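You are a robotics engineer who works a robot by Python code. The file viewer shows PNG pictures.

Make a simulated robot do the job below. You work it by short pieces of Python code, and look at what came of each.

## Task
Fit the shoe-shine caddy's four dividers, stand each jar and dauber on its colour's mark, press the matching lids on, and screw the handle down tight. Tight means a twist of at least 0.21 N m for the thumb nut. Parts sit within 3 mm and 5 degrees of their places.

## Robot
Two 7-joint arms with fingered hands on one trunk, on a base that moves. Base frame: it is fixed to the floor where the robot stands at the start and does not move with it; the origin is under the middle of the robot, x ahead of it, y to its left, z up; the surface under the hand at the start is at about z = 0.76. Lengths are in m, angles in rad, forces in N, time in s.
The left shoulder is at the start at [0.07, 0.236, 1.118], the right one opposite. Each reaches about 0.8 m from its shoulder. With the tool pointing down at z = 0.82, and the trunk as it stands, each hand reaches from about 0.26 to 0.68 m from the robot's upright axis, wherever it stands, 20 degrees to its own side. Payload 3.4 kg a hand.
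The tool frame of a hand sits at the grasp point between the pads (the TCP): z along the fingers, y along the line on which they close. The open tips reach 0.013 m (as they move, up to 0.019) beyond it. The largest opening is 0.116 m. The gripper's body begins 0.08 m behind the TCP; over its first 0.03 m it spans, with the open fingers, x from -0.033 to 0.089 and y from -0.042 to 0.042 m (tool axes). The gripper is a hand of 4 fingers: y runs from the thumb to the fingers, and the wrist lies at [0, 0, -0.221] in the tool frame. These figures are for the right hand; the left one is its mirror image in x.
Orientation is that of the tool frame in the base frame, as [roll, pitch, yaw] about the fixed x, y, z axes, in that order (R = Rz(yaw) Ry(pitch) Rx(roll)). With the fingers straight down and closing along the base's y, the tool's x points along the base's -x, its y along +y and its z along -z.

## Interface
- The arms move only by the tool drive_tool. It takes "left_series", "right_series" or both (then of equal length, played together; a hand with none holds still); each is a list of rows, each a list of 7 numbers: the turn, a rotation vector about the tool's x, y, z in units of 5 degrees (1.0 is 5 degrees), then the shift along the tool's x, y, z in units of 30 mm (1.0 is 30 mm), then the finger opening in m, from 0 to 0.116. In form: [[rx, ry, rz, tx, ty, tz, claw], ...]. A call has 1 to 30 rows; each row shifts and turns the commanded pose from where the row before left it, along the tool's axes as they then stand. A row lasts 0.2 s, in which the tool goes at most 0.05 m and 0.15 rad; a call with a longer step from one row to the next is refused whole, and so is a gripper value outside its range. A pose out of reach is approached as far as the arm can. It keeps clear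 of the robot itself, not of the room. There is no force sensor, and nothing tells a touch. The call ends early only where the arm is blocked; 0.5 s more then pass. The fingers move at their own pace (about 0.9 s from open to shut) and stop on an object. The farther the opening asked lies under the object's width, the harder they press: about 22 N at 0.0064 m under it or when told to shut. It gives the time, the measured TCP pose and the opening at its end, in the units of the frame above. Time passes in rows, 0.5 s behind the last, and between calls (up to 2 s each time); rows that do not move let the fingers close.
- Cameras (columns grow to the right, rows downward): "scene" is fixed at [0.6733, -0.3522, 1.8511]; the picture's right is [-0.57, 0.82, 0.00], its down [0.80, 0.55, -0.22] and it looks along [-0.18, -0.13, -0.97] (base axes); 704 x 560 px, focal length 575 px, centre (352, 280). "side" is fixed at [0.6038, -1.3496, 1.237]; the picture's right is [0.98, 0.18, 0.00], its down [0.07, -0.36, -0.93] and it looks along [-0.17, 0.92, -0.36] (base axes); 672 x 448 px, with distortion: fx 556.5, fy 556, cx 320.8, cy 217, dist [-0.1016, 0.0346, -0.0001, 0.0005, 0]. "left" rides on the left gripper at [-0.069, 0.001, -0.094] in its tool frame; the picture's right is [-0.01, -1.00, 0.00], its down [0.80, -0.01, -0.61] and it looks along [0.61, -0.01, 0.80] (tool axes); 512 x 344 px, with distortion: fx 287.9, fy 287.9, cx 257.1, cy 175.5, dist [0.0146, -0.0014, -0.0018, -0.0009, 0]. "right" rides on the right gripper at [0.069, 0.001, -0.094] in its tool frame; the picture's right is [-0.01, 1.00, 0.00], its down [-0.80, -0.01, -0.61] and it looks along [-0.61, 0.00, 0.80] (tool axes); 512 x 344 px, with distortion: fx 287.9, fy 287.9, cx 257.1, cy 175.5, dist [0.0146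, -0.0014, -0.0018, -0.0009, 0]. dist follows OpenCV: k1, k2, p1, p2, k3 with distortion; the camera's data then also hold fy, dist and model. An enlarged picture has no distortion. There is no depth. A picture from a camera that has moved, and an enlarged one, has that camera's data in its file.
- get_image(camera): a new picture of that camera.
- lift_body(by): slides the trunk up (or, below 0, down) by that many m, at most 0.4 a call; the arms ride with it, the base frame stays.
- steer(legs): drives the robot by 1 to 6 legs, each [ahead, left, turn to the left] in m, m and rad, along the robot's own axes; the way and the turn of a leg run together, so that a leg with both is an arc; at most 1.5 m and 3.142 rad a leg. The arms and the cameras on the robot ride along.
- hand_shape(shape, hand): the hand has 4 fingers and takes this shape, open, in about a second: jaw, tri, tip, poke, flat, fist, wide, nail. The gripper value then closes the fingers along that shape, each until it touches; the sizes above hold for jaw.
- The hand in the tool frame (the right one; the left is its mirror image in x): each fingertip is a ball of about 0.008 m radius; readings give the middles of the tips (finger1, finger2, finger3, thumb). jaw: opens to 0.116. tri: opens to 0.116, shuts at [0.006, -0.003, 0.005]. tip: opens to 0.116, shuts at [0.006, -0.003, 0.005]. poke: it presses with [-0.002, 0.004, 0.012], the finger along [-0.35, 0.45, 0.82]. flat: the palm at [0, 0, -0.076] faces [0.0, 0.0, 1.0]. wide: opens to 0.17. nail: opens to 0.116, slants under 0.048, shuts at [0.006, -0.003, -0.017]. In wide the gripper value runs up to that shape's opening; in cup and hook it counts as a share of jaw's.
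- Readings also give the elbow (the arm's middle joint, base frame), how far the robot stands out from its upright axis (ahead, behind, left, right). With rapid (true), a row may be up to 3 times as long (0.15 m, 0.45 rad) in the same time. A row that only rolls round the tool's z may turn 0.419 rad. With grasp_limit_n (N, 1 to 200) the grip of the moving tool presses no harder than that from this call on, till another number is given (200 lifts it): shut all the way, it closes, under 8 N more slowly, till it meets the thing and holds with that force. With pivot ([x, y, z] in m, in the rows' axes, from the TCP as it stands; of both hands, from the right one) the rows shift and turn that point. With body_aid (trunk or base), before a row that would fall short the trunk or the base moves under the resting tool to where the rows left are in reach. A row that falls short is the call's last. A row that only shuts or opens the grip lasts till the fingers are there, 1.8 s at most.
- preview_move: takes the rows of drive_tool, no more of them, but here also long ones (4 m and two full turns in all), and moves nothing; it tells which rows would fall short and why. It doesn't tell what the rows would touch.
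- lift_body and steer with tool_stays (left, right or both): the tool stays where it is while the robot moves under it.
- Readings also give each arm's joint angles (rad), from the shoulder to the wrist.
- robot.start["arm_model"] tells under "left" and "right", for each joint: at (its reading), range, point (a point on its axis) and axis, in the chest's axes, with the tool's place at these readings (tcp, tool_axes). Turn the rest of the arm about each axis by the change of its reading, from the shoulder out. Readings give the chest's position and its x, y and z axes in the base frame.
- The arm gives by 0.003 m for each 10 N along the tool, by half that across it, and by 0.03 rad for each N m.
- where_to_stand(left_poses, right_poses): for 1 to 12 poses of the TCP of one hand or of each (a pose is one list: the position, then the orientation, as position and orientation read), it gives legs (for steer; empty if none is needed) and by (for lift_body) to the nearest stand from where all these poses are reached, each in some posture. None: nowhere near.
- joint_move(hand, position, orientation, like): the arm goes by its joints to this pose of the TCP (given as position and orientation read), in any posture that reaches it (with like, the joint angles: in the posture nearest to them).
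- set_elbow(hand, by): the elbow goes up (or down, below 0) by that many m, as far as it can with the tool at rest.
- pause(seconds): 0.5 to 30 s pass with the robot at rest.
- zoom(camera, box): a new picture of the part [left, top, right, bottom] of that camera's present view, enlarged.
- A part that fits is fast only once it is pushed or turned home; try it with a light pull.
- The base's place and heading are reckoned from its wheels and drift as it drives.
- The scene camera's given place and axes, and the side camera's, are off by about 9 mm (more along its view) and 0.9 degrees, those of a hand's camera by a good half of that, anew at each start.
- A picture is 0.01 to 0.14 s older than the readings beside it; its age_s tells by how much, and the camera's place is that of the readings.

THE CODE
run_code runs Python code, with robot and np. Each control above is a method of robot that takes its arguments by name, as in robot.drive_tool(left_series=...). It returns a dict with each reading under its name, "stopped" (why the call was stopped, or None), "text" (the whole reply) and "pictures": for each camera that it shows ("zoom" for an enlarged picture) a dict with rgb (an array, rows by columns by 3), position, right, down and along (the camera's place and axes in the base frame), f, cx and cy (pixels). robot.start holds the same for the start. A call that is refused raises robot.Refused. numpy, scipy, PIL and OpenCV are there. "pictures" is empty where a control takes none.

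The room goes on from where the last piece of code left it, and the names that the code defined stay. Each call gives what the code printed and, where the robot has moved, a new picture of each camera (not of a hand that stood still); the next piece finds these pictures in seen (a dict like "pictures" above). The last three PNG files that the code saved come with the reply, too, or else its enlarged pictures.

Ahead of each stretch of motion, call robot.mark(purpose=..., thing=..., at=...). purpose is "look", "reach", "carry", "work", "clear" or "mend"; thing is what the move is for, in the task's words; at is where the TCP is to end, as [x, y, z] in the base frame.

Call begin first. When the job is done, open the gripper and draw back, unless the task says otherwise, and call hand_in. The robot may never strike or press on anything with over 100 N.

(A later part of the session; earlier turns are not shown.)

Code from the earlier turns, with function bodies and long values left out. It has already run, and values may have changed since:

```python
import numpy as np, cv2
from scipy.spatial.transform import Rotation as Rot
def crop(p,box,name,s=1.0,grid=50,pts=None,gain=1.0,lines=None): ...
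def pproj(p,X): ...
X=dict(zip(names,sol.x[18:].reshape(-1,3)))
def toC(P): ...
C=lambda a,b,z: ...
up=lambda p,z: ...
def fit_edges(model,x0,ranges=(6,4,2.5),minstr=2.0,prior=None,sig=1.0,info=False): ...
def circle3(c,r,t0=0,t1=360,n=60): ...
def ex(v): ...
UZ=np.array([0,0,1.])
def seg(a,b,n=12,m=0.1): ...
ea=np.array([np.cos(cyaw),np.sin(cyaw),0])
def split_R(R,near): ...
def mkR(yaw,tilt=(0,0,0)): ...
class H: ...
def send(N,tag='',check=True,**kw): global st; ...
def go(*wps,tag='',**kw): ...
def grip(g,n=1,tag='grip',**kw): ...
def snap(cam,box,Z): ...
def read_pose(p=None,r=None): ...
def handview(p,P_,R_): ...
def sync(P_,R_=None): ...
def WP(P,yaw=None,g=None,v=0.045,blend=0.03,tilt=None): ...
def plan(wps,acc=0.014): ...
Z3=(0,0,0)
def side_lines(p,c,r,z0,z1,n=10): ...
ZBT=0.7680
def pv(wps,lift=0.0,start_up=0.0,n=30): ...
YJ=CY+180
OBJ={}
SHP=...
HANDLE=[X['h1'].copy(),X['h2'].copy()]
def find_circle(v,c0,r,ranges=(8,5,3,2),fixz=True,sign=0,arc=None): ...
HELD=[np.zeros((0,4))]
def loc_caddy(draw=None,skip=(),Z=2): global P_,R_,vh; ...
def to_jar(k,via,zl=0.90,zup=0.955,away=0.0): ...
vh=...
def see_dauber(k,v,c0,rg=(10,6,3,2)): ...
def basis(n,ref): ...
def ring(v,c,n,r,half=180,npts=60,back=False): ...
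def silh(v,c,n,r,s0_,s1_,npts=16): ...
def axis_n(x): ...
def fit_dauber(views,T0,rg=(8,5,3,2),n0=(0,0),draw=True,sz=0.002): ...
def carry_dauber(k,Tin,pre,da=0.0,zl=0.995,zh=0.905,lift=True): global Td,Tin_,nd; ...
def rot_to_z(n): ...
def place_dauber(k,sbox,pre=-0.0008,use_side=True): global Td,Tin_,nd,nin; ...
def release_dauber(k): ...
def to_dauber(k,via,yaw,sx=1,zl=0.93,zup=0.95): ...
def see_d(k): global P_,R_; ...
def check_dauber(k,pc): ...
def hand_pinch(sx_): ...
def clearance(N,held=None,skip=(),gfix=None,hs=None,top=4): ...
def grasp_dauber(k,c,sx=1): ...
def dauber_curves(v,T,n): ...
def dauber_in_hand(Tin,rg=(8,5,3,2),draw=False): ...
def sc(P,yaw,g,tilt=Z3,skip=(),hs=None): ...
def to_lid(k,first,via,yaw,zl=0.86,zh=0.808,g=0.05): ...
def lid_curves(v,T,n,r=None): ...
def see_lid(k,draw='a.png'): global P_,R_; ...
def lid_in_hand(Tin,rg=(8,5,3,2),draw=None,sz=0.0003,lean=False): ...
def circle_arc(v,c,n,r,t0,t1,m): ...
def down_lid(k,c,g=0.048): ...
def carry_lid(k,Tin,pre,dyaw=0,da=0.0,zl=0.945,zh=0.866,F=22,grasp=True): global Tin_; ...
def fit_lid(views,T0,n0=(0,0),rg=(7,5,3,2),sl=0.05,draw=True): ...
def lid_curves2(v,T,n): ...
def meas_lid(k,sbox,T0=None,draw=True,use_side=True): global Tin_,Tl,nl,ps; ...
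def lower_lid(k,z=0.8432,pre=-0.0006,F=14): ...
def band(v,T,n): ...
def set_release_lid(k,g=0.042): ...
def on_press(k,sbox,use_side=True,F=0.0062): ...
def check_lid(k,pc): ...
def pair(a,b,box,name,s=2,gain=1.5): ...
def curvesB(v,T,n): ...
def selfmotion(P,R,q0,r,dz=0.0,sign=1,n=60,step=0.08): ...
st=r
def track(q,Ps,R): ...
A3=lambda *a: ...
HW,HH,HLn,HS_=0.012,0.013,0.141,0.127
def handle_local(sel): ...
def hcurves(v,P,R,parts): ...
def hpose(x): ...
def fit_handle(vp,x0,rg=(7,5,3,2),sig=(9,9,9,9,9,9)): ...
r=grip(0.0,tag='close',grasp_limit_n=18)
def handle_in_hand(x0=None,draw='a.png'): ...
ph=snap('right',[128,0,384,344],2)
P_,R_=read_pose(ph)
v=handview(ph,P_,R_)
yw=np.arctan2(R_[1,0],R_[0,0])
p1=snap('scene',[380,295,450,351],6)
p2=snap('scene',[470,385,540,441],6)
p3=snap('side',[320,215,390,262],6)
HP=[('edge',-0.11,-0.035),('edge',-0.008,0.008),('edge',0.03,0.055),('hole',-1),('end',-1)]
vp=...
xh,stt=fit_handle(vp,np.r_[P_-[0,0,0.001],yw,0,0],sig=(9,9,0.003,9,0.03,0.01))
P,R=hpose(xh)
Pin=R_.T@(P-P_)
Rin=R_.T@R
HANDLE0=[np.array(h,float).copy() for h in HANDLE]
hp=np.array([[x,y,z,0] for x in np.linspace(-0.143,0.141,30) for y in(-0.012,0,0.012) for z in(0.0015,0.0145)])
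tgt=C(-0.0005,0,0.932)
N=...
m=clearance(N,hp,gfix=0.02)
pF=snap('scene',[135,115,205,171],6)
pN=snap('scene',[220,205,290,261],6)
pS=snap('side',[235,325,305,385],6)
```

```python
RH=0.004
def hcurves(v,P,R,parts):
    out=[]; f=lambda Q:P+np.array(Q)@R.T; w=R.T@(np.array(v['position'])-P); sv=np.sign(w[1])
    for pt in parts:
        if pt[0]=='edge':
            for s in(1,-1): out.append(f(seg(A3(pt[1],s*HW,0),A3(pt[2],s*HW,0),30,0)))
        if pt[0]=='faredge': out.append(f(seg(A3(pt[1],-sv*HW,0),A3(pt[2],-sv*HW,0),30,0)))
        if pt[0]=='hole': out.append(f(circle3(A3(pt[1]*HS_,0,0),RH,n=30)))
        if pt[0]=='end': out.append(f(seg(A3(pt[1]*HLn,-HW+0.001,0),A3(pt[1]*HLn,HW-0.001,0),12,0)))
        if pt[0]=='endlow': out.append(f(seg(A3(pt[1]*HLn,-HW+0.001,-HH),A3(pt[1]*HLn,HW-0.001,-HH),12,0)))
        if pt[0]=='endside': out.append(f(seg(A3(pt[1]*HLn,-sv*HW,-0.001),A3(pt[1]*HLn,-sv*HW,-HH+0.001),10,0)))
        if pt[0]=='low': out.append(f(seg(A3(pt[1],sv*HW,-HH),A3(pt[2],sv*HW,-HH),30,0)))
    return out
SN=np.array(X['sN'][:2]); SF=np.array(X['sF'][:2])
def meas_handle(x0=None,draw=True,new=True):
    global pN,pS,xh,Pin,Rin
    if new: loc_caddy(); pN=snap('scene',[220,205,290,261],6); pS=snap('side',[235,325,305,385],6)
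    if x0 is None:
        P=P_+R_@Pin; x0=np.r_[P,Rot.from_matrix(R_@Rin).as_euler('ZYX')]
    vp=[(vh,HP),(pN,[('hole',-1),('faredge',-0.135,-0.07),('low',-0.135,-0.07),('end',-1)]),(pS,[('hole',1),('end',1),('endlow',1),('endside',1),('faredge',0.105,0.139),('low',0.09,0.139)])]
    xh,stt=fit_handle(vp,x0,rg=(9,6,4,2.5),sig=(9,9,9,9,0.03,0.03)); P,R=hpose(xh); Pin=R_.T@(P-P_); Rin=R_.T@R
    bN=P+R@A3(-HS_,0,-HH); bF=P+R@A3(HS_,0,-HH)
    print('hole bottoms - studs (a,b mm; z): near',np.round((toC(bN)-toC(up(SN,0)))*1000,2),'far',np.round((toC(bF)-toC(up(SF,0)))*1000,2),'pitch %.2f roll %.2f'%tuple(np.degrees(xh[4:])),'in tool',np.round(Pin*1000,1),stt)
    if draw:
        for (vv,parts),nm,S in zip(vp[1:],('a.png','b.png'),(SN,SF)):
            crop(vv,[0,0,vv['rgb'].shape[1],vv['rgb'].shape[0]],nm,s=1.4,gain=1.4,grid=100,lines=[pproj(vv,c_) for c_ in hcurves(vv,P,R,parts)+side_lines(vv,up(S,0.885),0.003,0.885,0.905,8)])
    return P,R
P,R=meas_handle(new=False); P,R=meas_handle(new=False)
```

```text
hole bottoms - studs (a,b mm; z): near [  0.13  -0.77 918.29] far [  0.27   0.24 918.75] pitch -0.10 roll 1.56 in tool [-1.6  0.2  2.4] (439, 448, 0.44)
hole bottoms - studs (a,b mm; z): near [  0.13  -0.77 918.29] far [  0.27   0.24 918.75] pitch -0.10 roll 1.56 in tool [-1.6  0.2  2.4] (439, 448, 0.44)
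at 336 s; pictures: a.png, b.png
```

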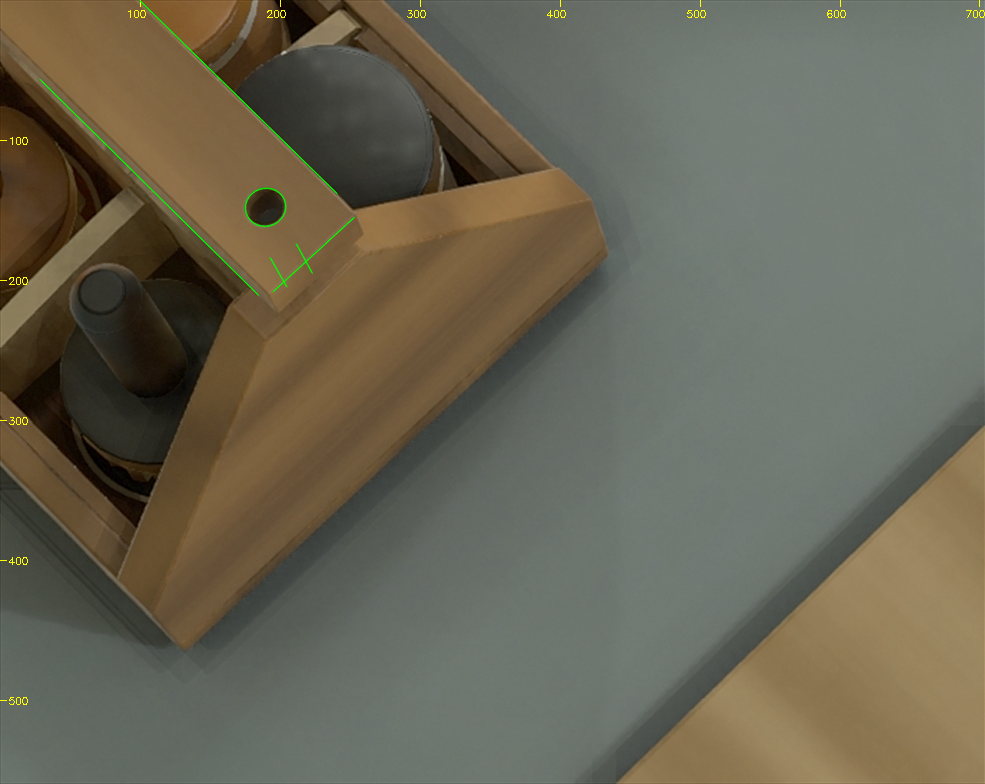

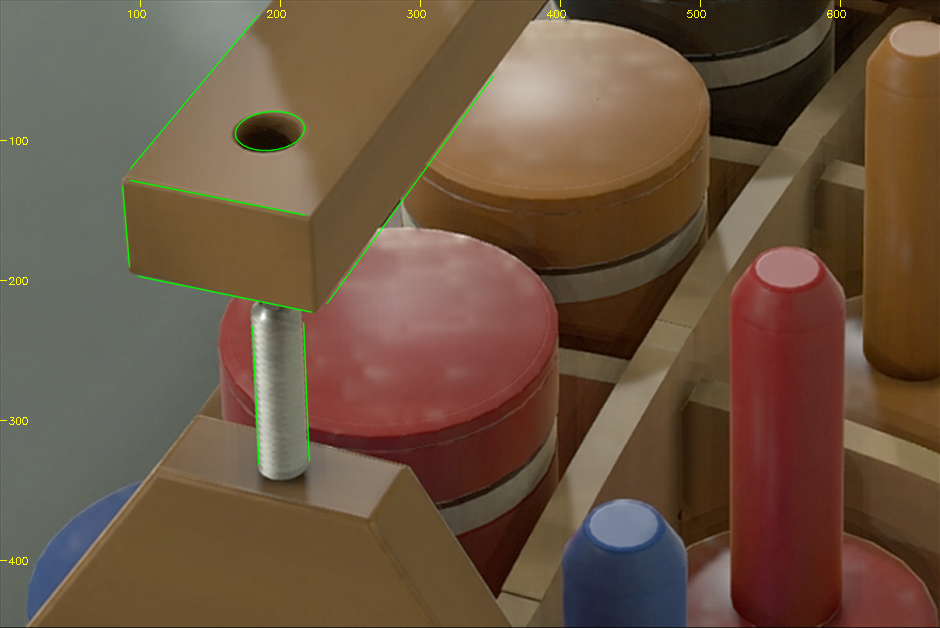

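```python
SM=(SN+SF)/2; YS=np.arctan2(*(SF-SN)[::-1]); RT=Rot.from_euler('z',YS).as_matrix()
def handle_to(P,R,zb,v=0.004,pre=0.0,k=1.0):
    # relative move from the measured handle pose
    dR=RT@R.T; Pt=up(SM,zb+HH)+ea*pre; Pn=H.P+(Pt+dR@(P_-P))-P_; y,t=split_R(dR@mkR(H.yaw,H.tilt),H.yaw); return WP(Pn,y,tilt=t,v=v,blend=0.001)
go(handle_to(P,R,0.9112,pre=-0.0003),tag='near')
P,R=meas_handle()
```

```text
near t=337.5 stopped None read-cmd mm [0.5 0.9 1.6] dyaw -0.13 tilt [0.25 1.74] w 0.022 q [0.361, 1.955, -1.243, 1.6, -1.082, 0.801, -0.099]
locate (135, 140, 0.28) vs read mm [-1.2 -0.3  0.5] | true-cmd mm [-0.6 -0.3  2.6] dyaw -0.15 tilt [0.31 1.68]
hole bottoms - studs (a,b mm; z): near [ -0.57   1.07 912.01] far [ -0.44  -0.51 911.99] pitch 0.00 roll 0.87 in tool [-1.6  0.2  2.3] (442, 448, 0.48)
at 338 s; pictures: scene, right, side, a.png, b.png
```

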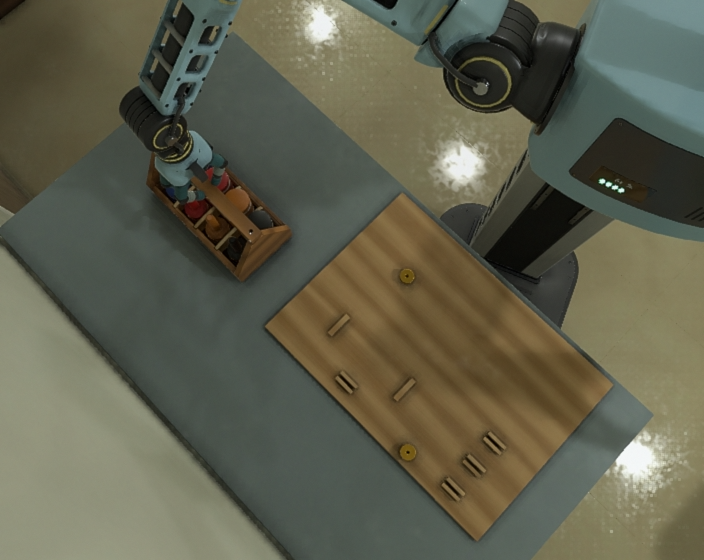

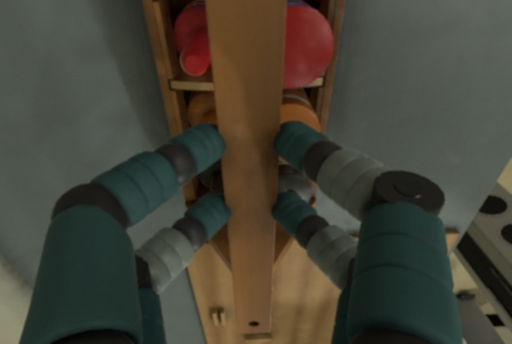

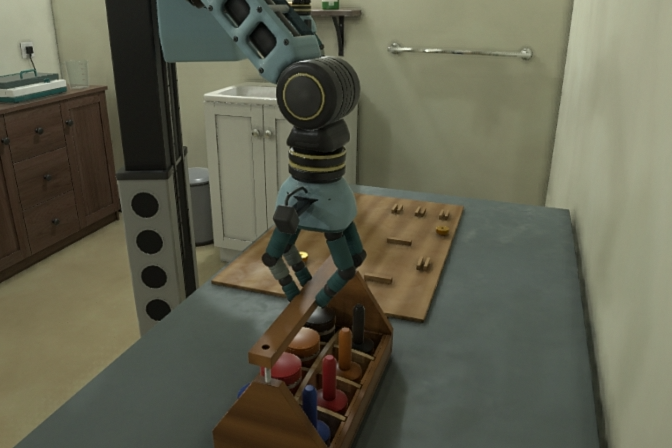

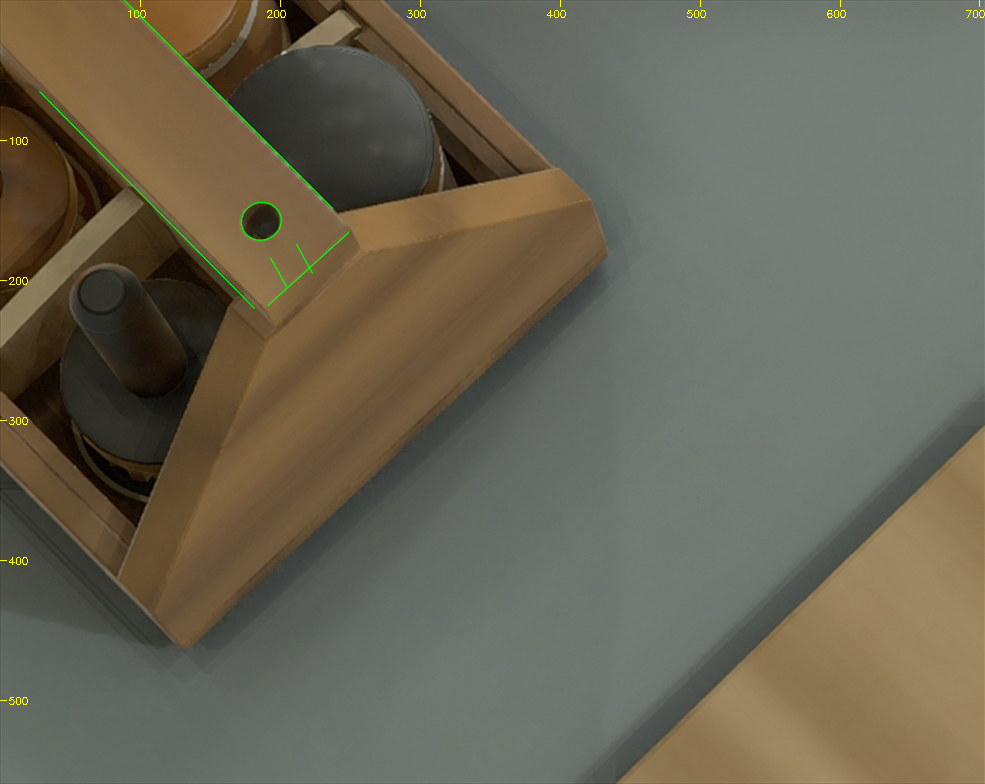

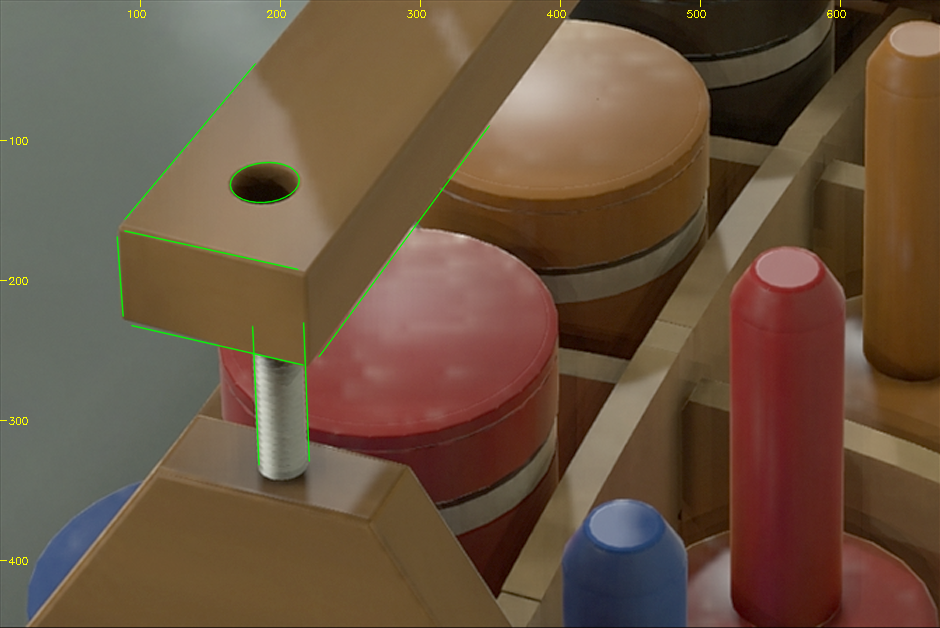

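```python
dxy=(SM-P[:2])*0.8; zb=P[2]-HH; dyaw=np.degrees((YS-xh[3]+np.pi)%(2*np.pi)-np.pi); print(dxy,dyaw)
Pa=H.P+np.r_[dxy,-0.002]
go(WP(Pa,H.yaw+dyaw*0.6,v=0.002,blend=0),WP(Pa+[0,0,-0.008],v=0.004,blend=0.001),WP(up(Pa,H.P[2]+0.8842-zb),v=0.006),tag='seat')
loc_caddy(); pN=snap('scene',[220,205,290,261],6); pS=snap('side',[235,345,305,405],6); P,R=meas_handle(new=False)
```

```text
[0.     0.0004] 0.35561062895898643
seat t=339.2 stopped None read-cmd mm [ 0.1 -0.2  2.5] dyaw -0.34 tilt [0.25 1.74] w 0.0216 q [0.339, 1.887, -1.258, 1.557, -1.1, 0.757, -0.094]
locate (155, 167, 0.35) vs read mm [-1.2  0.6 -0.2] | true-cmd mm [-1.1  0.1  3.5] dyaw -0.32 tilt [0.33 1.7 ]
hole bottoms - studs (a,b mm; z): near [ -0.17   0.43 885.56] far [ -0.04  -0.36 885.28] pitch 0.06 roll 1.70 in tool [-1.3 -0.   2. ] (434, 448, 0.37)
at 339 s; pictures: scene, right, side, a.png, b.png
```

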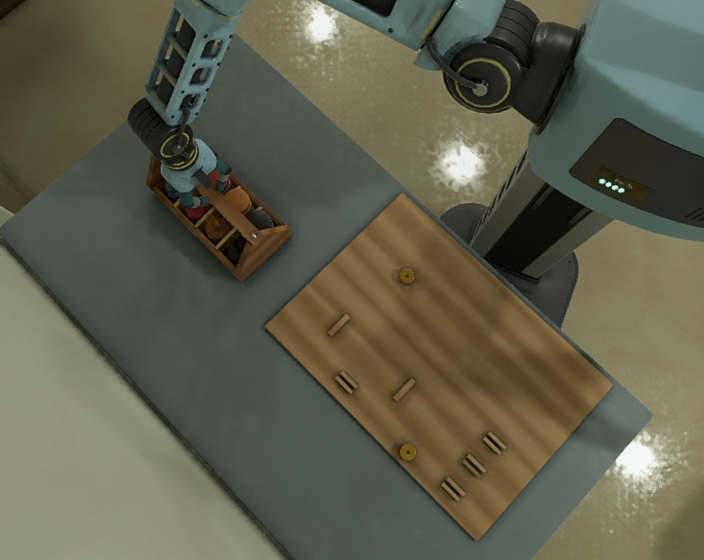

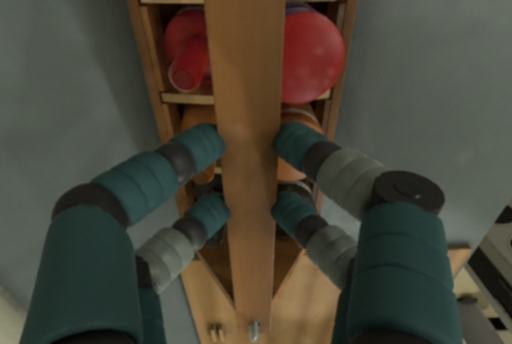

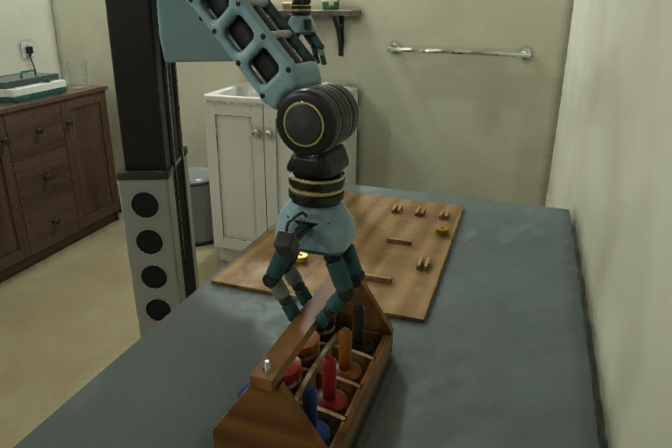

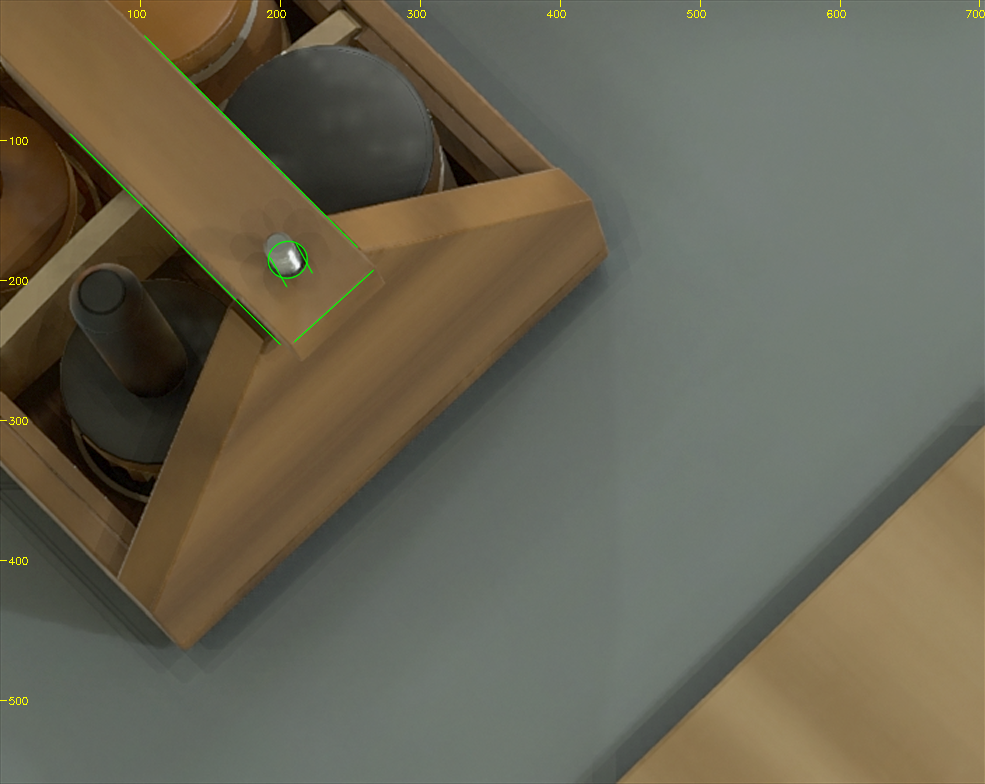

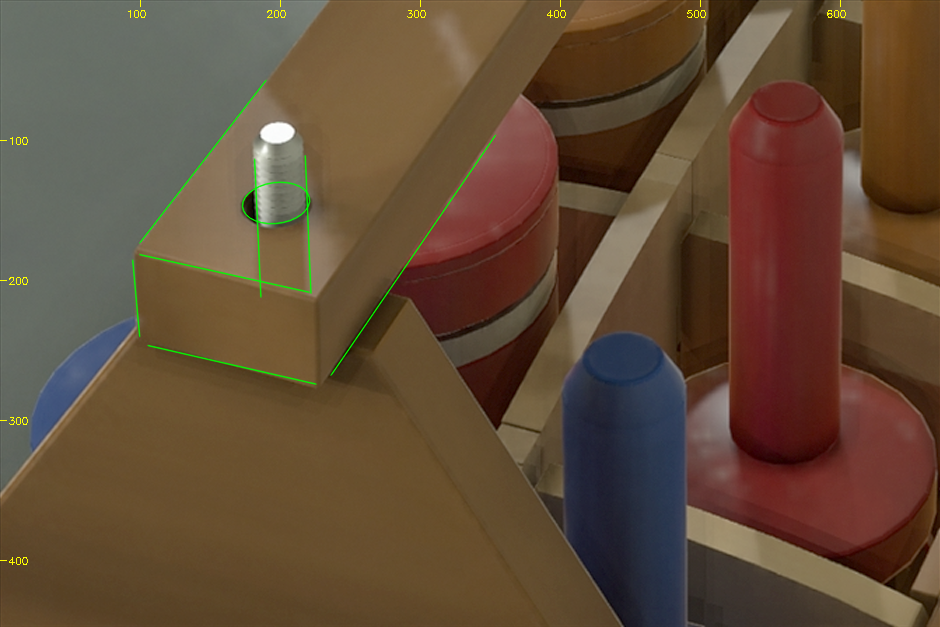

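```python
N1=np.array(X['nut1'][:2]); N2=np.array(X['nut2'][:2])
pa=snap('side',[278,243,324,273],6); crop(pa,[0,0,pa['rgb'].shape[1],pa['rgb'].shape[0]],'a.png',s=1.3,gain=1.3)
pb=snap('scene',[387,258,427,290],6); crop(pb,[0,0,pb['rgb'].shape[1],pb['rgb'].shape[0]],'b.png',s=1.0,gain=1.5,lines=[pproj(pb,circle3(up(N1,0.7813),0.0135))])
head=[WP(up(H.P,0.945),tilt=Z3,blend=0.02)]
def pvv(w): return pv(w)[:125]
for nm,Nn,vin,vout,yp in (('nut1',N1,[C(0.19,-0.02,0.945),A3(0.44,-0.50,0.875)],[A3(0.47,-0.48,0.875),C(0.21,0,0.945)],350),('nut2',N2,[C(0.19,0,0.945)],[C(0.22,0,0.945)],350)):
    w1=head+[WP(p,blend=0.06) for p in vin]+[WP(up(Nn,0.825),yp),WP(up(Nn,0.783))]; print(nm,pvv(w1))
    for sn,S in (('near',SN),('far',SF)):
        for y0 in (380,395,410,425,440):
            w2=w1+[WP(up(Nn,0.81))]+[WP(p,blend=0.06) for p in vout]+[WP(up(S,0.945),y0),WP(up(S,0.912))]
            print('  ',sn,y0,pvv(w2))
```

```text
nut1 ok
   near 380 ok
   near 395 ok
   near 410 ok
   near 425 ok
   near 440 ok
   far 380 ok
   far 395 ok
   far 410 at [  0.471  -0.917   0.922 410.   ]: row 29, 30 (row 29: joint 7 at its end (1 is at the shoulder); short by 0.019 m and 0.0
   far 425 at [  0.477  -0.881   0.945 416.95 ]: row 28, 29, 30 (row 28: joint 7 at its end (1 is at the shoulder); short by 0.009 m and
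   far 440 at [  0.482  -0.858   0.945 424.083]: row 27, 28, 29, 30 (row 27: joint 7 at its end (1 is at the shoulder); short by 0.015 m
nut2 ok
   near 380 ok
   near 395 ok
   near 410 ok
   near 425 ok
   near 440 ok
   far 380 ok
   far 395 ok
   far 410 at [  0.471  -0.917   0.922 410.   ]: row 29, 30 (row 29: joint 7 at its end (1 is at the shoulder); short by 0.02 m and 0.05
   far 425 at [  0.478  -0.881   0.945 416.995]: row 28, 29, 30 (row 28: joint 7 at its end (1 is at the shoulder); short by 0.009 m and
   far 440 at [  0.482  -0.857   0.945 424.161]: row 27, 28, 29, 30 (row 27: joint 7 at its end (1 is at the shoulder); short by 0.015 m
at 339 s; pictures: scene, side, a.png, b.png
```

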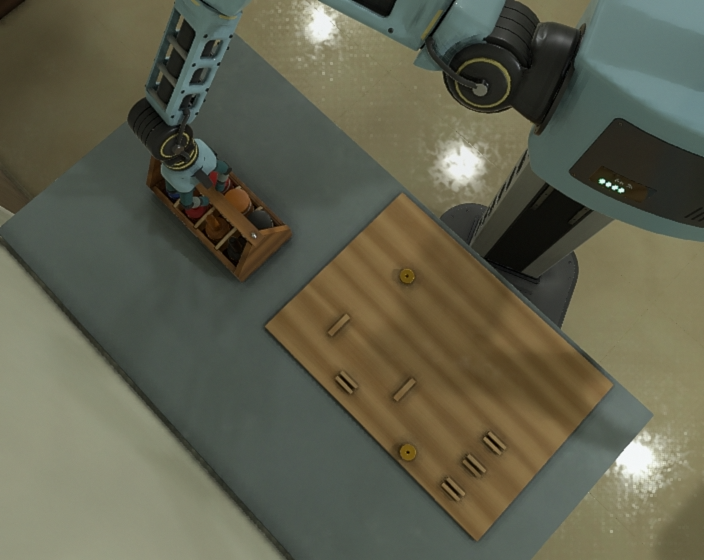

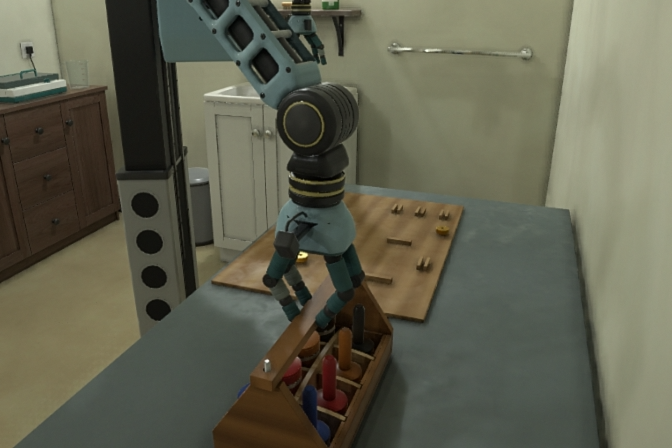

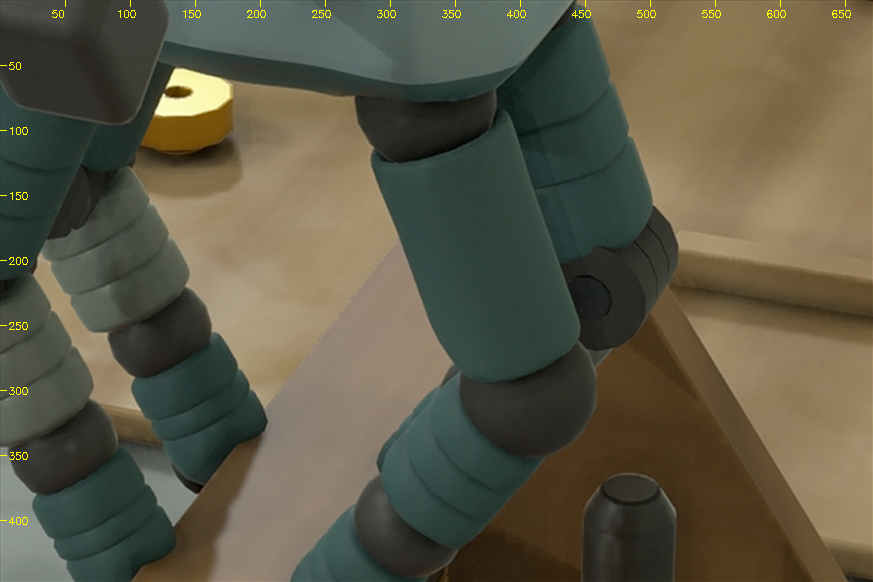

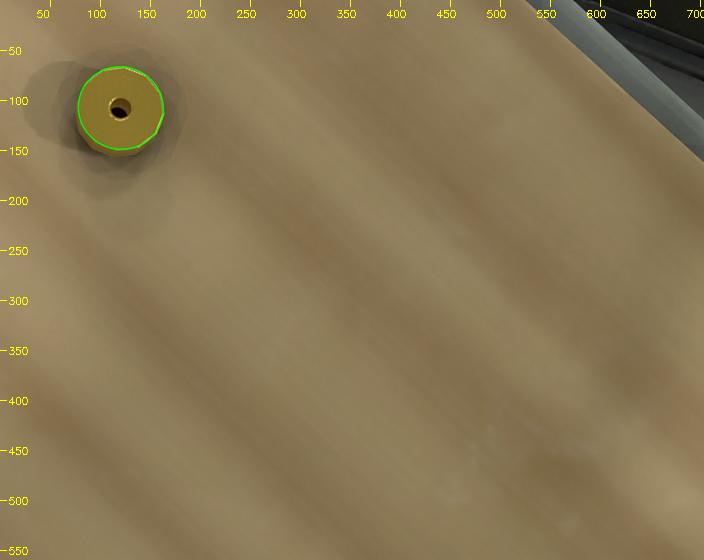

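```python
robot.mark(purpose='clear',thing='handle',at=[float(H.P[0]),float(H.P[1]),0.945])
grip(0.034,tag='open'); HELD[0]=np.zeros((0,4)); H.P[2]+=0.002
HANDLE[0]=up(SF,0.898); HANDLE[1]=up(SN,0.898)
ZNT=0.7813; ZNG=0.7826
robot.mark(purpose='reach',thing='thumb nut',at=[float(N1[0]),float(N1[1]),ZNG])
N=plan([WP(up(H.P,0.915),v=0.015,blend=0.004),WP(up(H.P,0.948)+ea*0.02,tilt=Z3,blend=0.02),WP(C(0.19,-0.02,0.945),YJ+30,blend=0.06),WP(A3(0.44,-0.50,0.875),YJ+65,g=0.026,blend=0.06),WP(up(N1,0.83),350,blend=0.015),WP(up(N1,0.806),v=0.02)])
m=clearance(N); assert m>0.001; send(N,'pre nut1'); print(st['right_elbow'])
p=snap('right',[213,110,298,167],6); P_,R_=read_pose(p); v=handview(p,P_,R_)
crop(v,[0,0,v['rgb'].shape[1],v['rgb'].shape[0]],'a.png',s=1.8,gain=1.3,lines=[pproj(v,circle3(up(N1,ZNT),0.0135))])
pS=snap('side',[235,345,305,405],6); crop(pS,[0,0,400,330],'b.png',s=2,gain=1.4)
```

```text
open t=340.2 stopped None read-cmd mm [-0.9  0.8  3. ] dyaw -0.34 tilt [0.25 1.74] w 0.0359 q [0.337, 1.885, -1.258, 1.555, -1.101, 0.757, -0.094]
clearance mm: hand-handle 4.2 (z 0.903), hand-n1 16.5 (z 0.806), hand-top 25.0 (z 0.806), hand-stud 25.6 (z 0.947)
pre nut1 t=345.4 stopped None read-cmd mm [ 2.3  1.  -1.8] dyaw 0.03 tilt [-0.18 -0.14] w 0.0262 q [0.016, 1.185, -1.049, 2.295, -2.613, 1.22, -0.03]
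[0.3224, -0.6811, 1.1546]
at 345 s; pictures: scene, right, side, a.png, b.png
```

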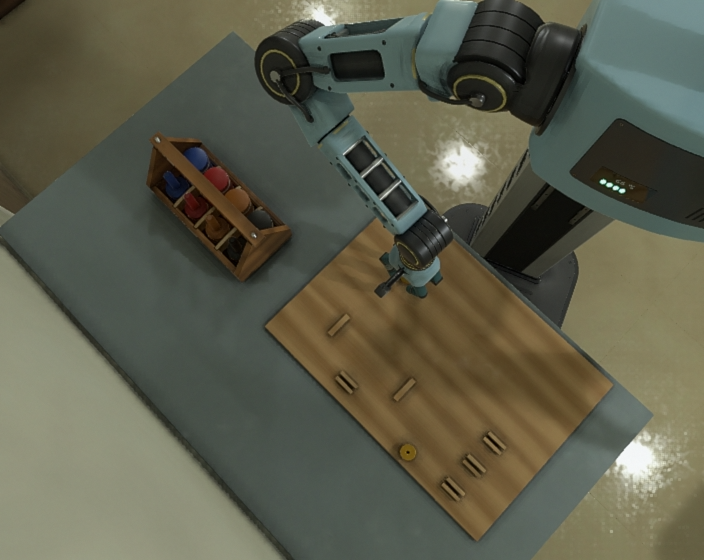

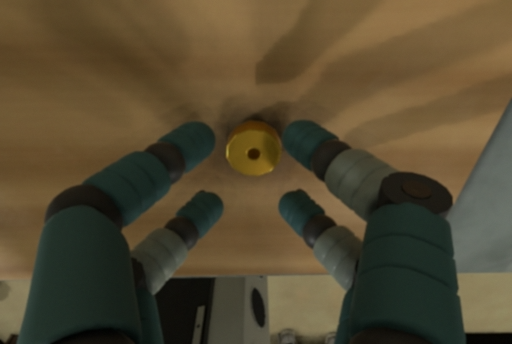

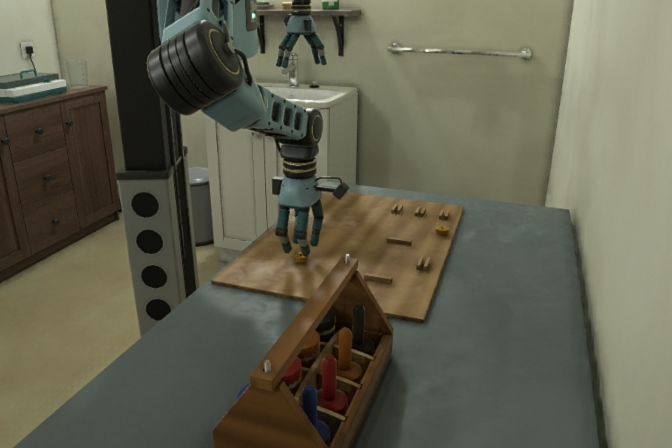

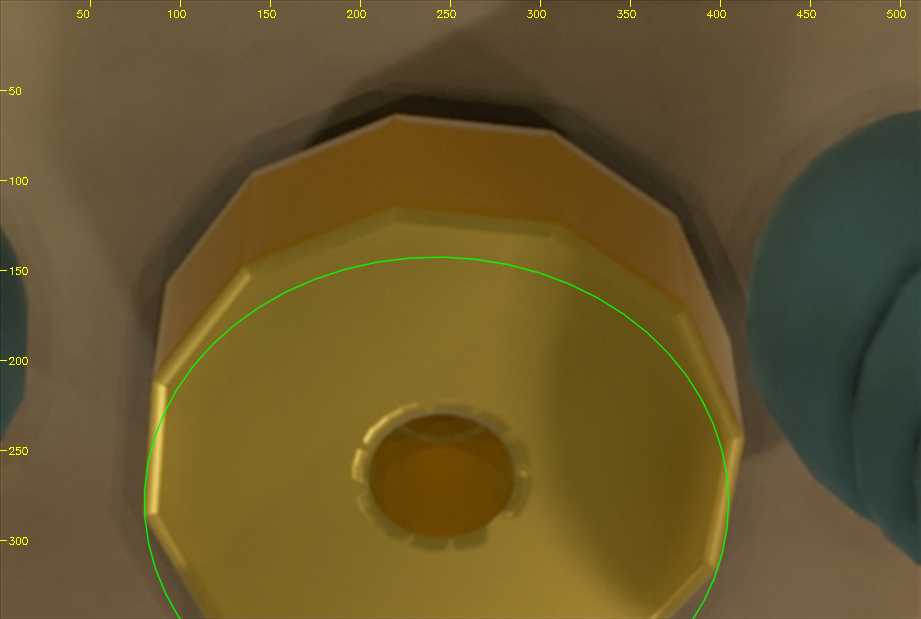

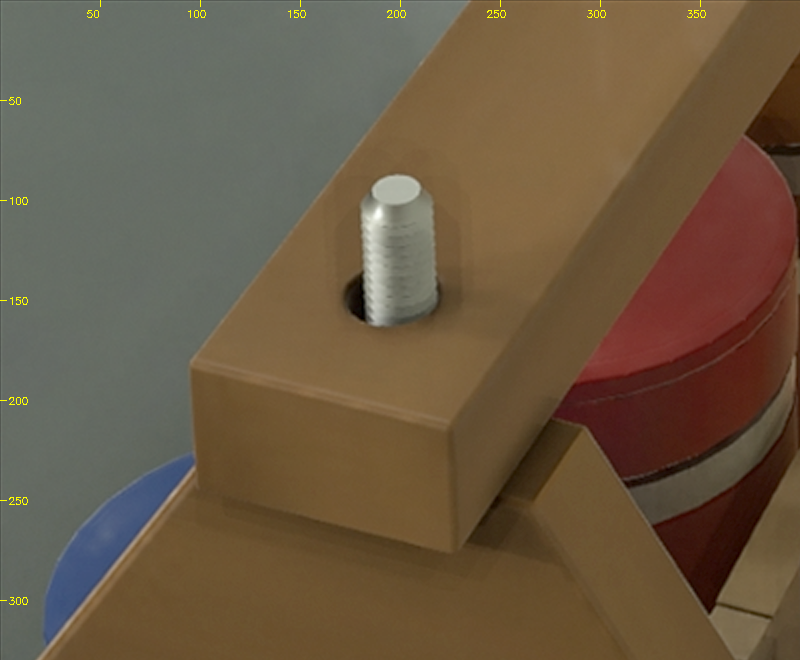

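```python
RN=0.014; HK=0.009
def nut_curves(v,T,n,ph,r=None,hk=None,parts=('back','front','hole'),half=(85,70)):
    r=r or RN; hk=hk or HK; e1=A3(1.,0,0)-n*n[0]; e1/=np.linalg.norm(e1); e2=np.cross(n,e1); w=np.array(v['position'])-T; az=np.arctan2(w@e2,w@e1); out=[]
    V=lambda a,rr:rr*(np.cos(a)*e1+np.sin(a)*e2)
    for i in range(12):
        a0=ph+i*np.pi/6; a1=a0+np.pi/6; dm=np.degrees(abs(((a0+a1)/2-az+np.pi)%(2*np.pi)-np.pi))
        s=np.linspace(0.12,0.88,7)[:,None]; E=V(a0,r)*(1-s)+V(a1,r)*s
        out.append((i,dm,T-n*0.0004+E*0.992,T-n*hk+E))
    return out
class NutModel:
    """fixes which facets are used, so the curve list keeps its length during a fit"""
    def __init__(s,v,T,n,ph,back=(95,180),front=(0,70),hole=True,topfront=None):
        s.v=v; L=nut_curves(v,T,n,ph); s.b=[i for i,dm,_,_ in L if back and back[0]<=dm<=back[1]]; s.f=[i for i,dm,_,_ in L if front and front[0]<=dm<=front[1]]; s.hole=hole
        s.tf=[i for i,dm,_,_ in L if topfront and topfront[0]<=dm<=topfront[1]]
    def __call__(s,T,n,ph,r=None,hk=None):
        L=nut_curves(s.v,T,n,ph,r,hk); c=[L[i][2] for i in s.b+s.tf]+[L[i][3] for i in s.f]
        if s.hole: c.append(ring(s.v,T-n*0.0004,n,0.003,180,36))
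        return [(s.v,q) for q in c]
def best_phase(mk,x0,rg,prior=None,ip=3):
    res=[]
    for ph in np.radians([0,10,20]):
        x=np.array(x0,float); x[ip]+=ph
        try:
            x,stt=fit_edges(mk(x),x,rg,prior=prior); res.append((stt[2]*stt[1]/max(stt[0],1),x,stt))
        except Exception as e: pass
    return min(res,key=lambda t:t[0])[1:]
p=snap('right',[192,105,320,191],4); P_,R_=read_pose(p); v=handview(p,P_,R_)
c0,_=find_circle(v,up(N1,ZNT),0.003,ranges=(14,8,4))
def mk(x):
    m=NutModel(v,c0,UZ,x[3]); return lambda x:m(x[:3],UZ,x[3],x[4],x[5])
x,stt=best_phase(mk,np.r_[c0,0,0.014,0.009],(9,6,4,2),prior=lambda x:[(x[2]-ZNT)/0.0001]); print(np.round((x[:3]-up(N1,ZNT))*1000,2),np.degrees(x[3]),x[4:],stt)
crop(v,[0,0,512,344],'a.png',s=1.8,gain=1.3,lines=[pproj(v,q) for _,q in mk(x)(x)])
```

```text
[ 2.04 -0.62  0.  ] -2.560393543486222 [0.014 0.009] (98, 113, 0.26)
at 345 s; pictures: a.png
```

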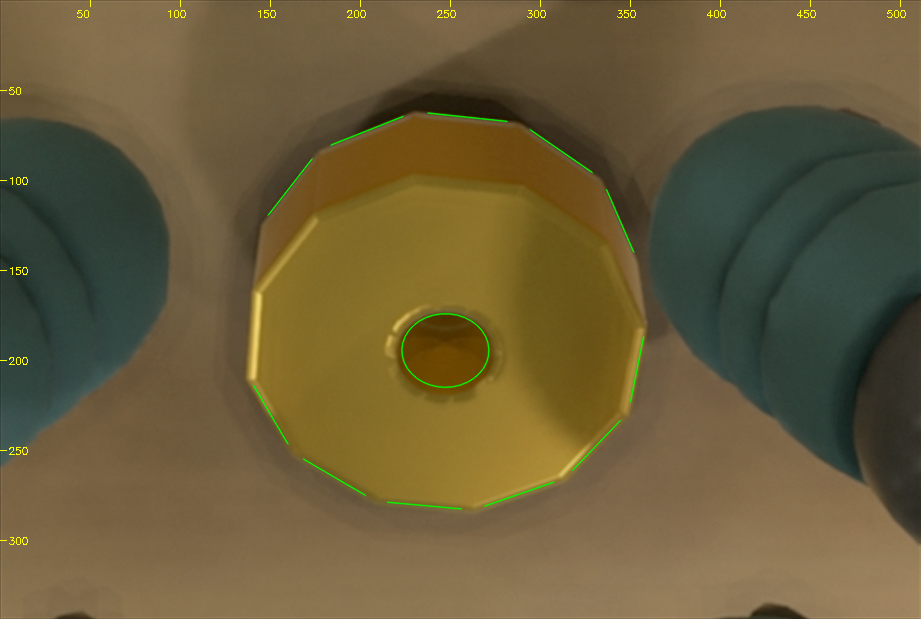

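```python
cN=x[:3].copy(); phN=x[3]; SHP['n']=[(0.014,0,0.0133)]; OBJ['n1']=up(cN,ZBT)
sync(P_); N=plan([WP(up(cN,0.797),v=0.010,blend=0.003),WP(up(cN,ZNG),g=0.022,v=0.010)]); clearance(N); send(N,'down'); print(st['right_position'])
def nut_in_hand(Tin,ph=None,draw='a.png',rg=(9,6,4,2),sz=0.0005,front=(0,70),lean=0.0005):
    p=snap('right',[192,120,320,206],4); P0,R0=read_pose(p); v=handview(p,P0,R0); T0=P0+R0@Tin; n0=-R0[:,2]
    def mk(x):
        m=NutModel(v,T0,n0,x[3],front=front,back=(80,180)); return lambda x:m(x[:3],axis_n(x[4:]),x[3])
    pr=lambda x:np.r_[(x[2]-T0[2])/sz,(x[4:]-n0[:2]/n0[2])/lean]; x0=np.r_[T0,0 if ph is None else ph,n0[:2]/n0[2]]
    x,stt=best_phase(mk,x0,rg,pr) if ph is None else fit_edges(mk(x0),x0,rg,prior=pr)
    Tin=R0.T@(x[:3]-P0); yw=np.arctan2(R0[1,0],R0[0,0]); print('nut top in tool mm',np.round(Tin*1000,1),'phase in tool %.1f'%(np.degrees(x[3]-yw)%30),'lean',np.round(np.degrees(x[4:]),1),stt)
    if draw: crop(v,[0,0,512,344],draw,s=1.8,gain=1.3,lines=[pproj(v,q) for _,q in mk(x)(x)])
    return Tin,x[3]-yw,stt
Tin,phi,stt=nut_in_hand(A3(0,0,st['right_position'][2]-ZNT),ph=phN,draw=None); assert np.abs(Tin[:2]).max()<0.003
r=grip(0.0,tag='close',grasp_limit_n=22); print(r['right_fingertips'])
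Tin,phi,stt=nut_in_hand(Tin,front=None,draw='b.png')
robot.mark(purpose='carry',thing='thumb nut',at=[float(SF[0]),float(SF[1]),0.915])
go(WP(H.P+[0,0,0.012],v=0.008),tag='lift'); print(st['right_fingertips'])
Tin,phi,stt=nut_in_hand(Tin,front=None,sz=0.002)
```

```text
clearance mm: hand-top 1.6 (z 0.783), hand-n1 4.9 (z 0.783), hand-gable 178.3 (z 0.790), hand-wall 190.1 (z 0.783)
down t=346.3 stopped None read-cmd mm [-2.   0.1  2.4] dyaw 0.03 tilt [-0.18 -0.14] w 0.0215 q [0.037, 1.154, -1.103, 2.215, -2.641, 1.166, -0.033]
[0.3951, -0.4181, 0.785]
nut top in tool mm [ 0.1 -1.1  2.5] phase in tool 7.7 lean [-0.1  0.2] (105, 120, 0.35)
close t=347.7 stopped None read-cmd mm [-2.2 -0.1  2.4] dyaw 0.03 tilt [-0.18 -0.14] w 0.0 q [0.037, 1.155, -1.103, 2.217, -2.641, 1.166, -0.033]
[[0.0188, 0.0069, 0.0049], [-0.0193, 0.0074, 0.0029], [-0.0188, -0.0062, 0.0033], [0.0194, -0.0056, 0.0043]]
nut top in tool mm [-0.4  0.1  2.8] phase in tool 3.3 lean [-0.1  0.2] (45, 78, 0.59)
lift t=348.7 stopped None read-cmd mm [-2.1 -1.8  1.3] dyaw 0.03 tilt [-0.18 -0.14] w 0.0 q [0.038, 1.18, -1.093, 2.26, -2.627, 1.185, -0.023]
[[0.0188, 0.0069, 0.0049], [-0.0192, 0.0051, 0.0035], [-0.0188, -0.0009, 0.0005], [0.0193, 0.0014, 0.0019]]
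nut top in tool mm [ 3.6  0.5 -2.5] phase in tool 15.0 lean [-0.1  0.1] (32, 85, 0.38)
at 349 s; pictures: scene, right, side, b.png, a.png
```

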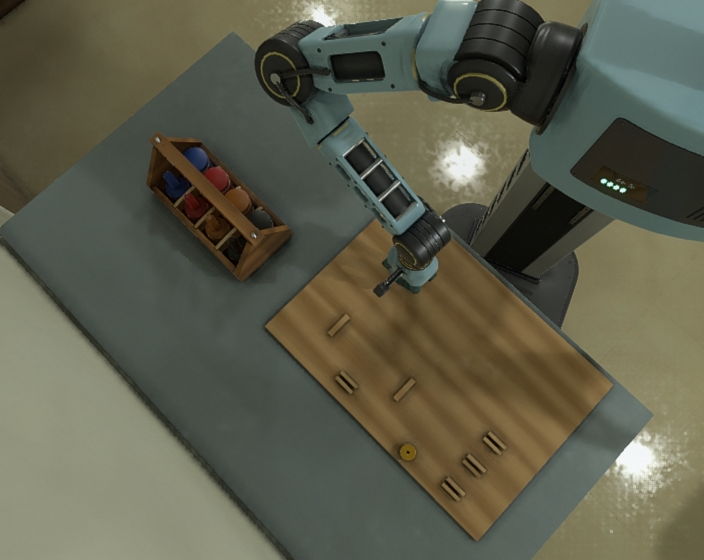

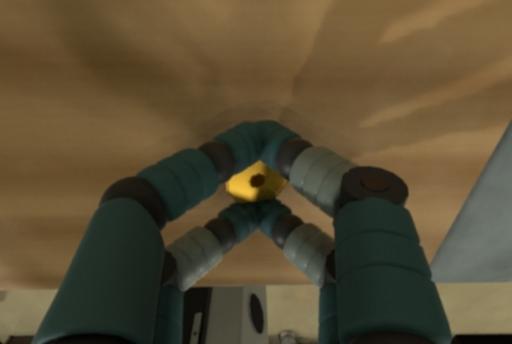

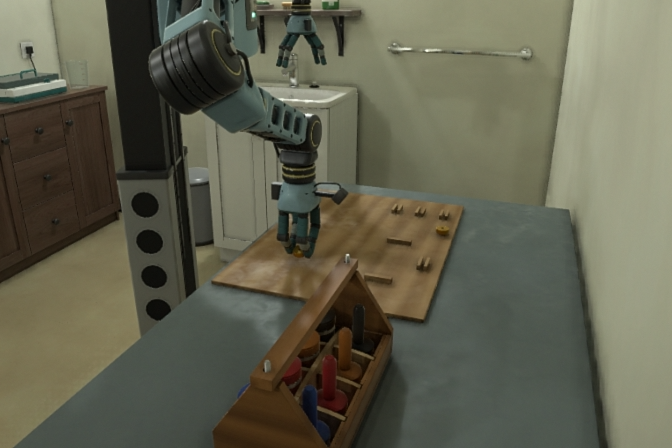

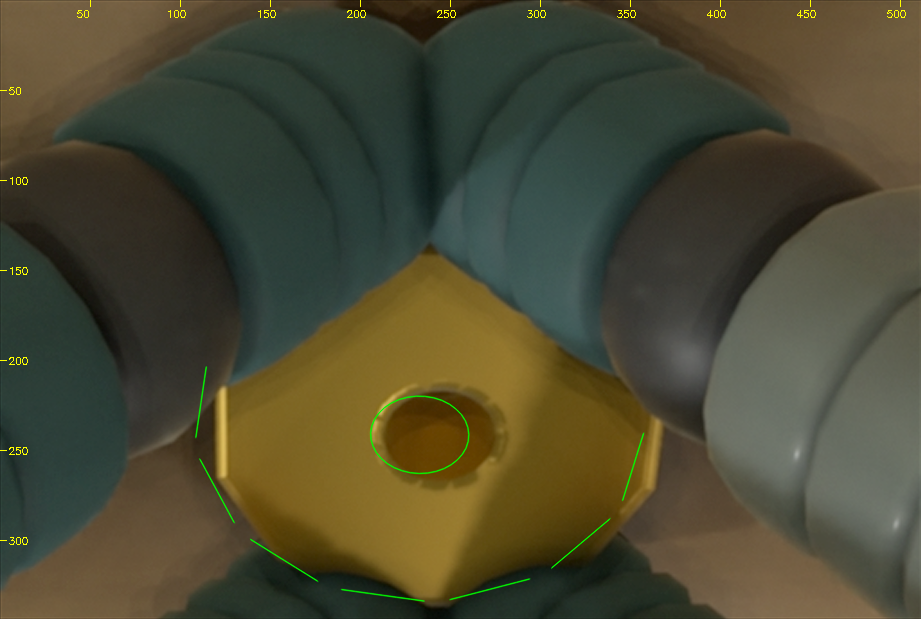

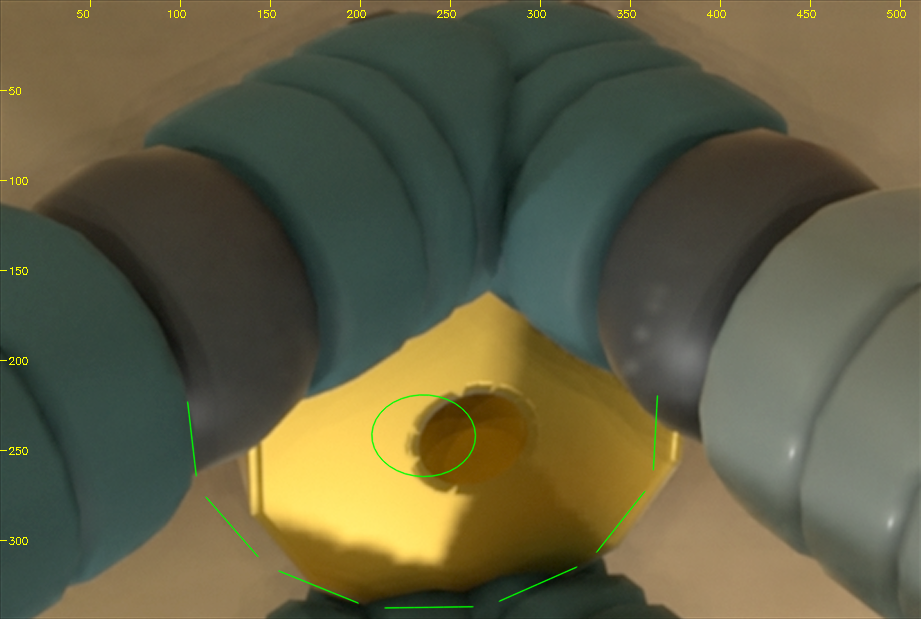

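```python
pa=snap('side',[272,228,328,266],6); 
x0,y0=0,0; crop(pa,[0,0,pa['rgb'].shape[1]//2,pa['rgb'].shape[0]//2],'a.png',s=3,gain=1.5)
p=snap('right',[200,135,312,211],4); P_,R_=read_pose(p); v=handview(p,P_,R_); crop(v,[0,0,v['rgb'].shape[1],v['rgb'].shape[0]],'b.png',s=1.8,gain=1.2)
print(st['text'])
```

```text
time: 348.7
left_position: [0.2421, 0.3241, 1.0569]
left_orientation: [3.14, 0.001, -0.836]
left_gripper_width: 0.1159
left_shape: jaw
left_fingertips: [[-0.0192, 0.0653, 0.0047], [0.0186, 0.0665, 0.0048], [0.0191, -0.066, 0.0056], [-0.0198, -0.0658, 0.0056]]
left_joint angles: [1.761, 2.274, -1.674, 2.173, -1.648, 1.676, 0.426]
left_elbow: [-0.0374, 0.2045, 1.2525]
right_position: [0.395, -0.42, 0.7959]
right_orientation: [3.139, -0.003, -0.174]
right_gripper_width: 0.0
right_shape: tri
right_fingertips: [[0.0188, 0.0069, 0.0049], [-0.0192, 0.0051, 0.0035], [-0.0188, -0.0009, 0.0005], [0.0193, 0.0014, 0.0019]]
right_joint angles: [0.038, 1.18, -1.093, 2.26, -2.627, 1.185, -0.023]
right_elbow: [0.3276, -0.6819, 1.1544]
right joints allow a turn about the tool's z of: [3.665, -3.142]
trunk travel left (down, up): [-0.788, 0.152]
robot x, y, heading: [0.1367, -0.2319, 0.217]
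stands out: [0.302, 0.263, 0.609, 0.548]
chest position: [0.1394, -0.2315, 1.2823]
chest axes: [[0.9779, 0.2092, -0.0005], [-0.2092, 0.9779, -0.0005], [0.0003, 0.0006, 1.0]]
at 349 s; pictures: a.png, b.png
```

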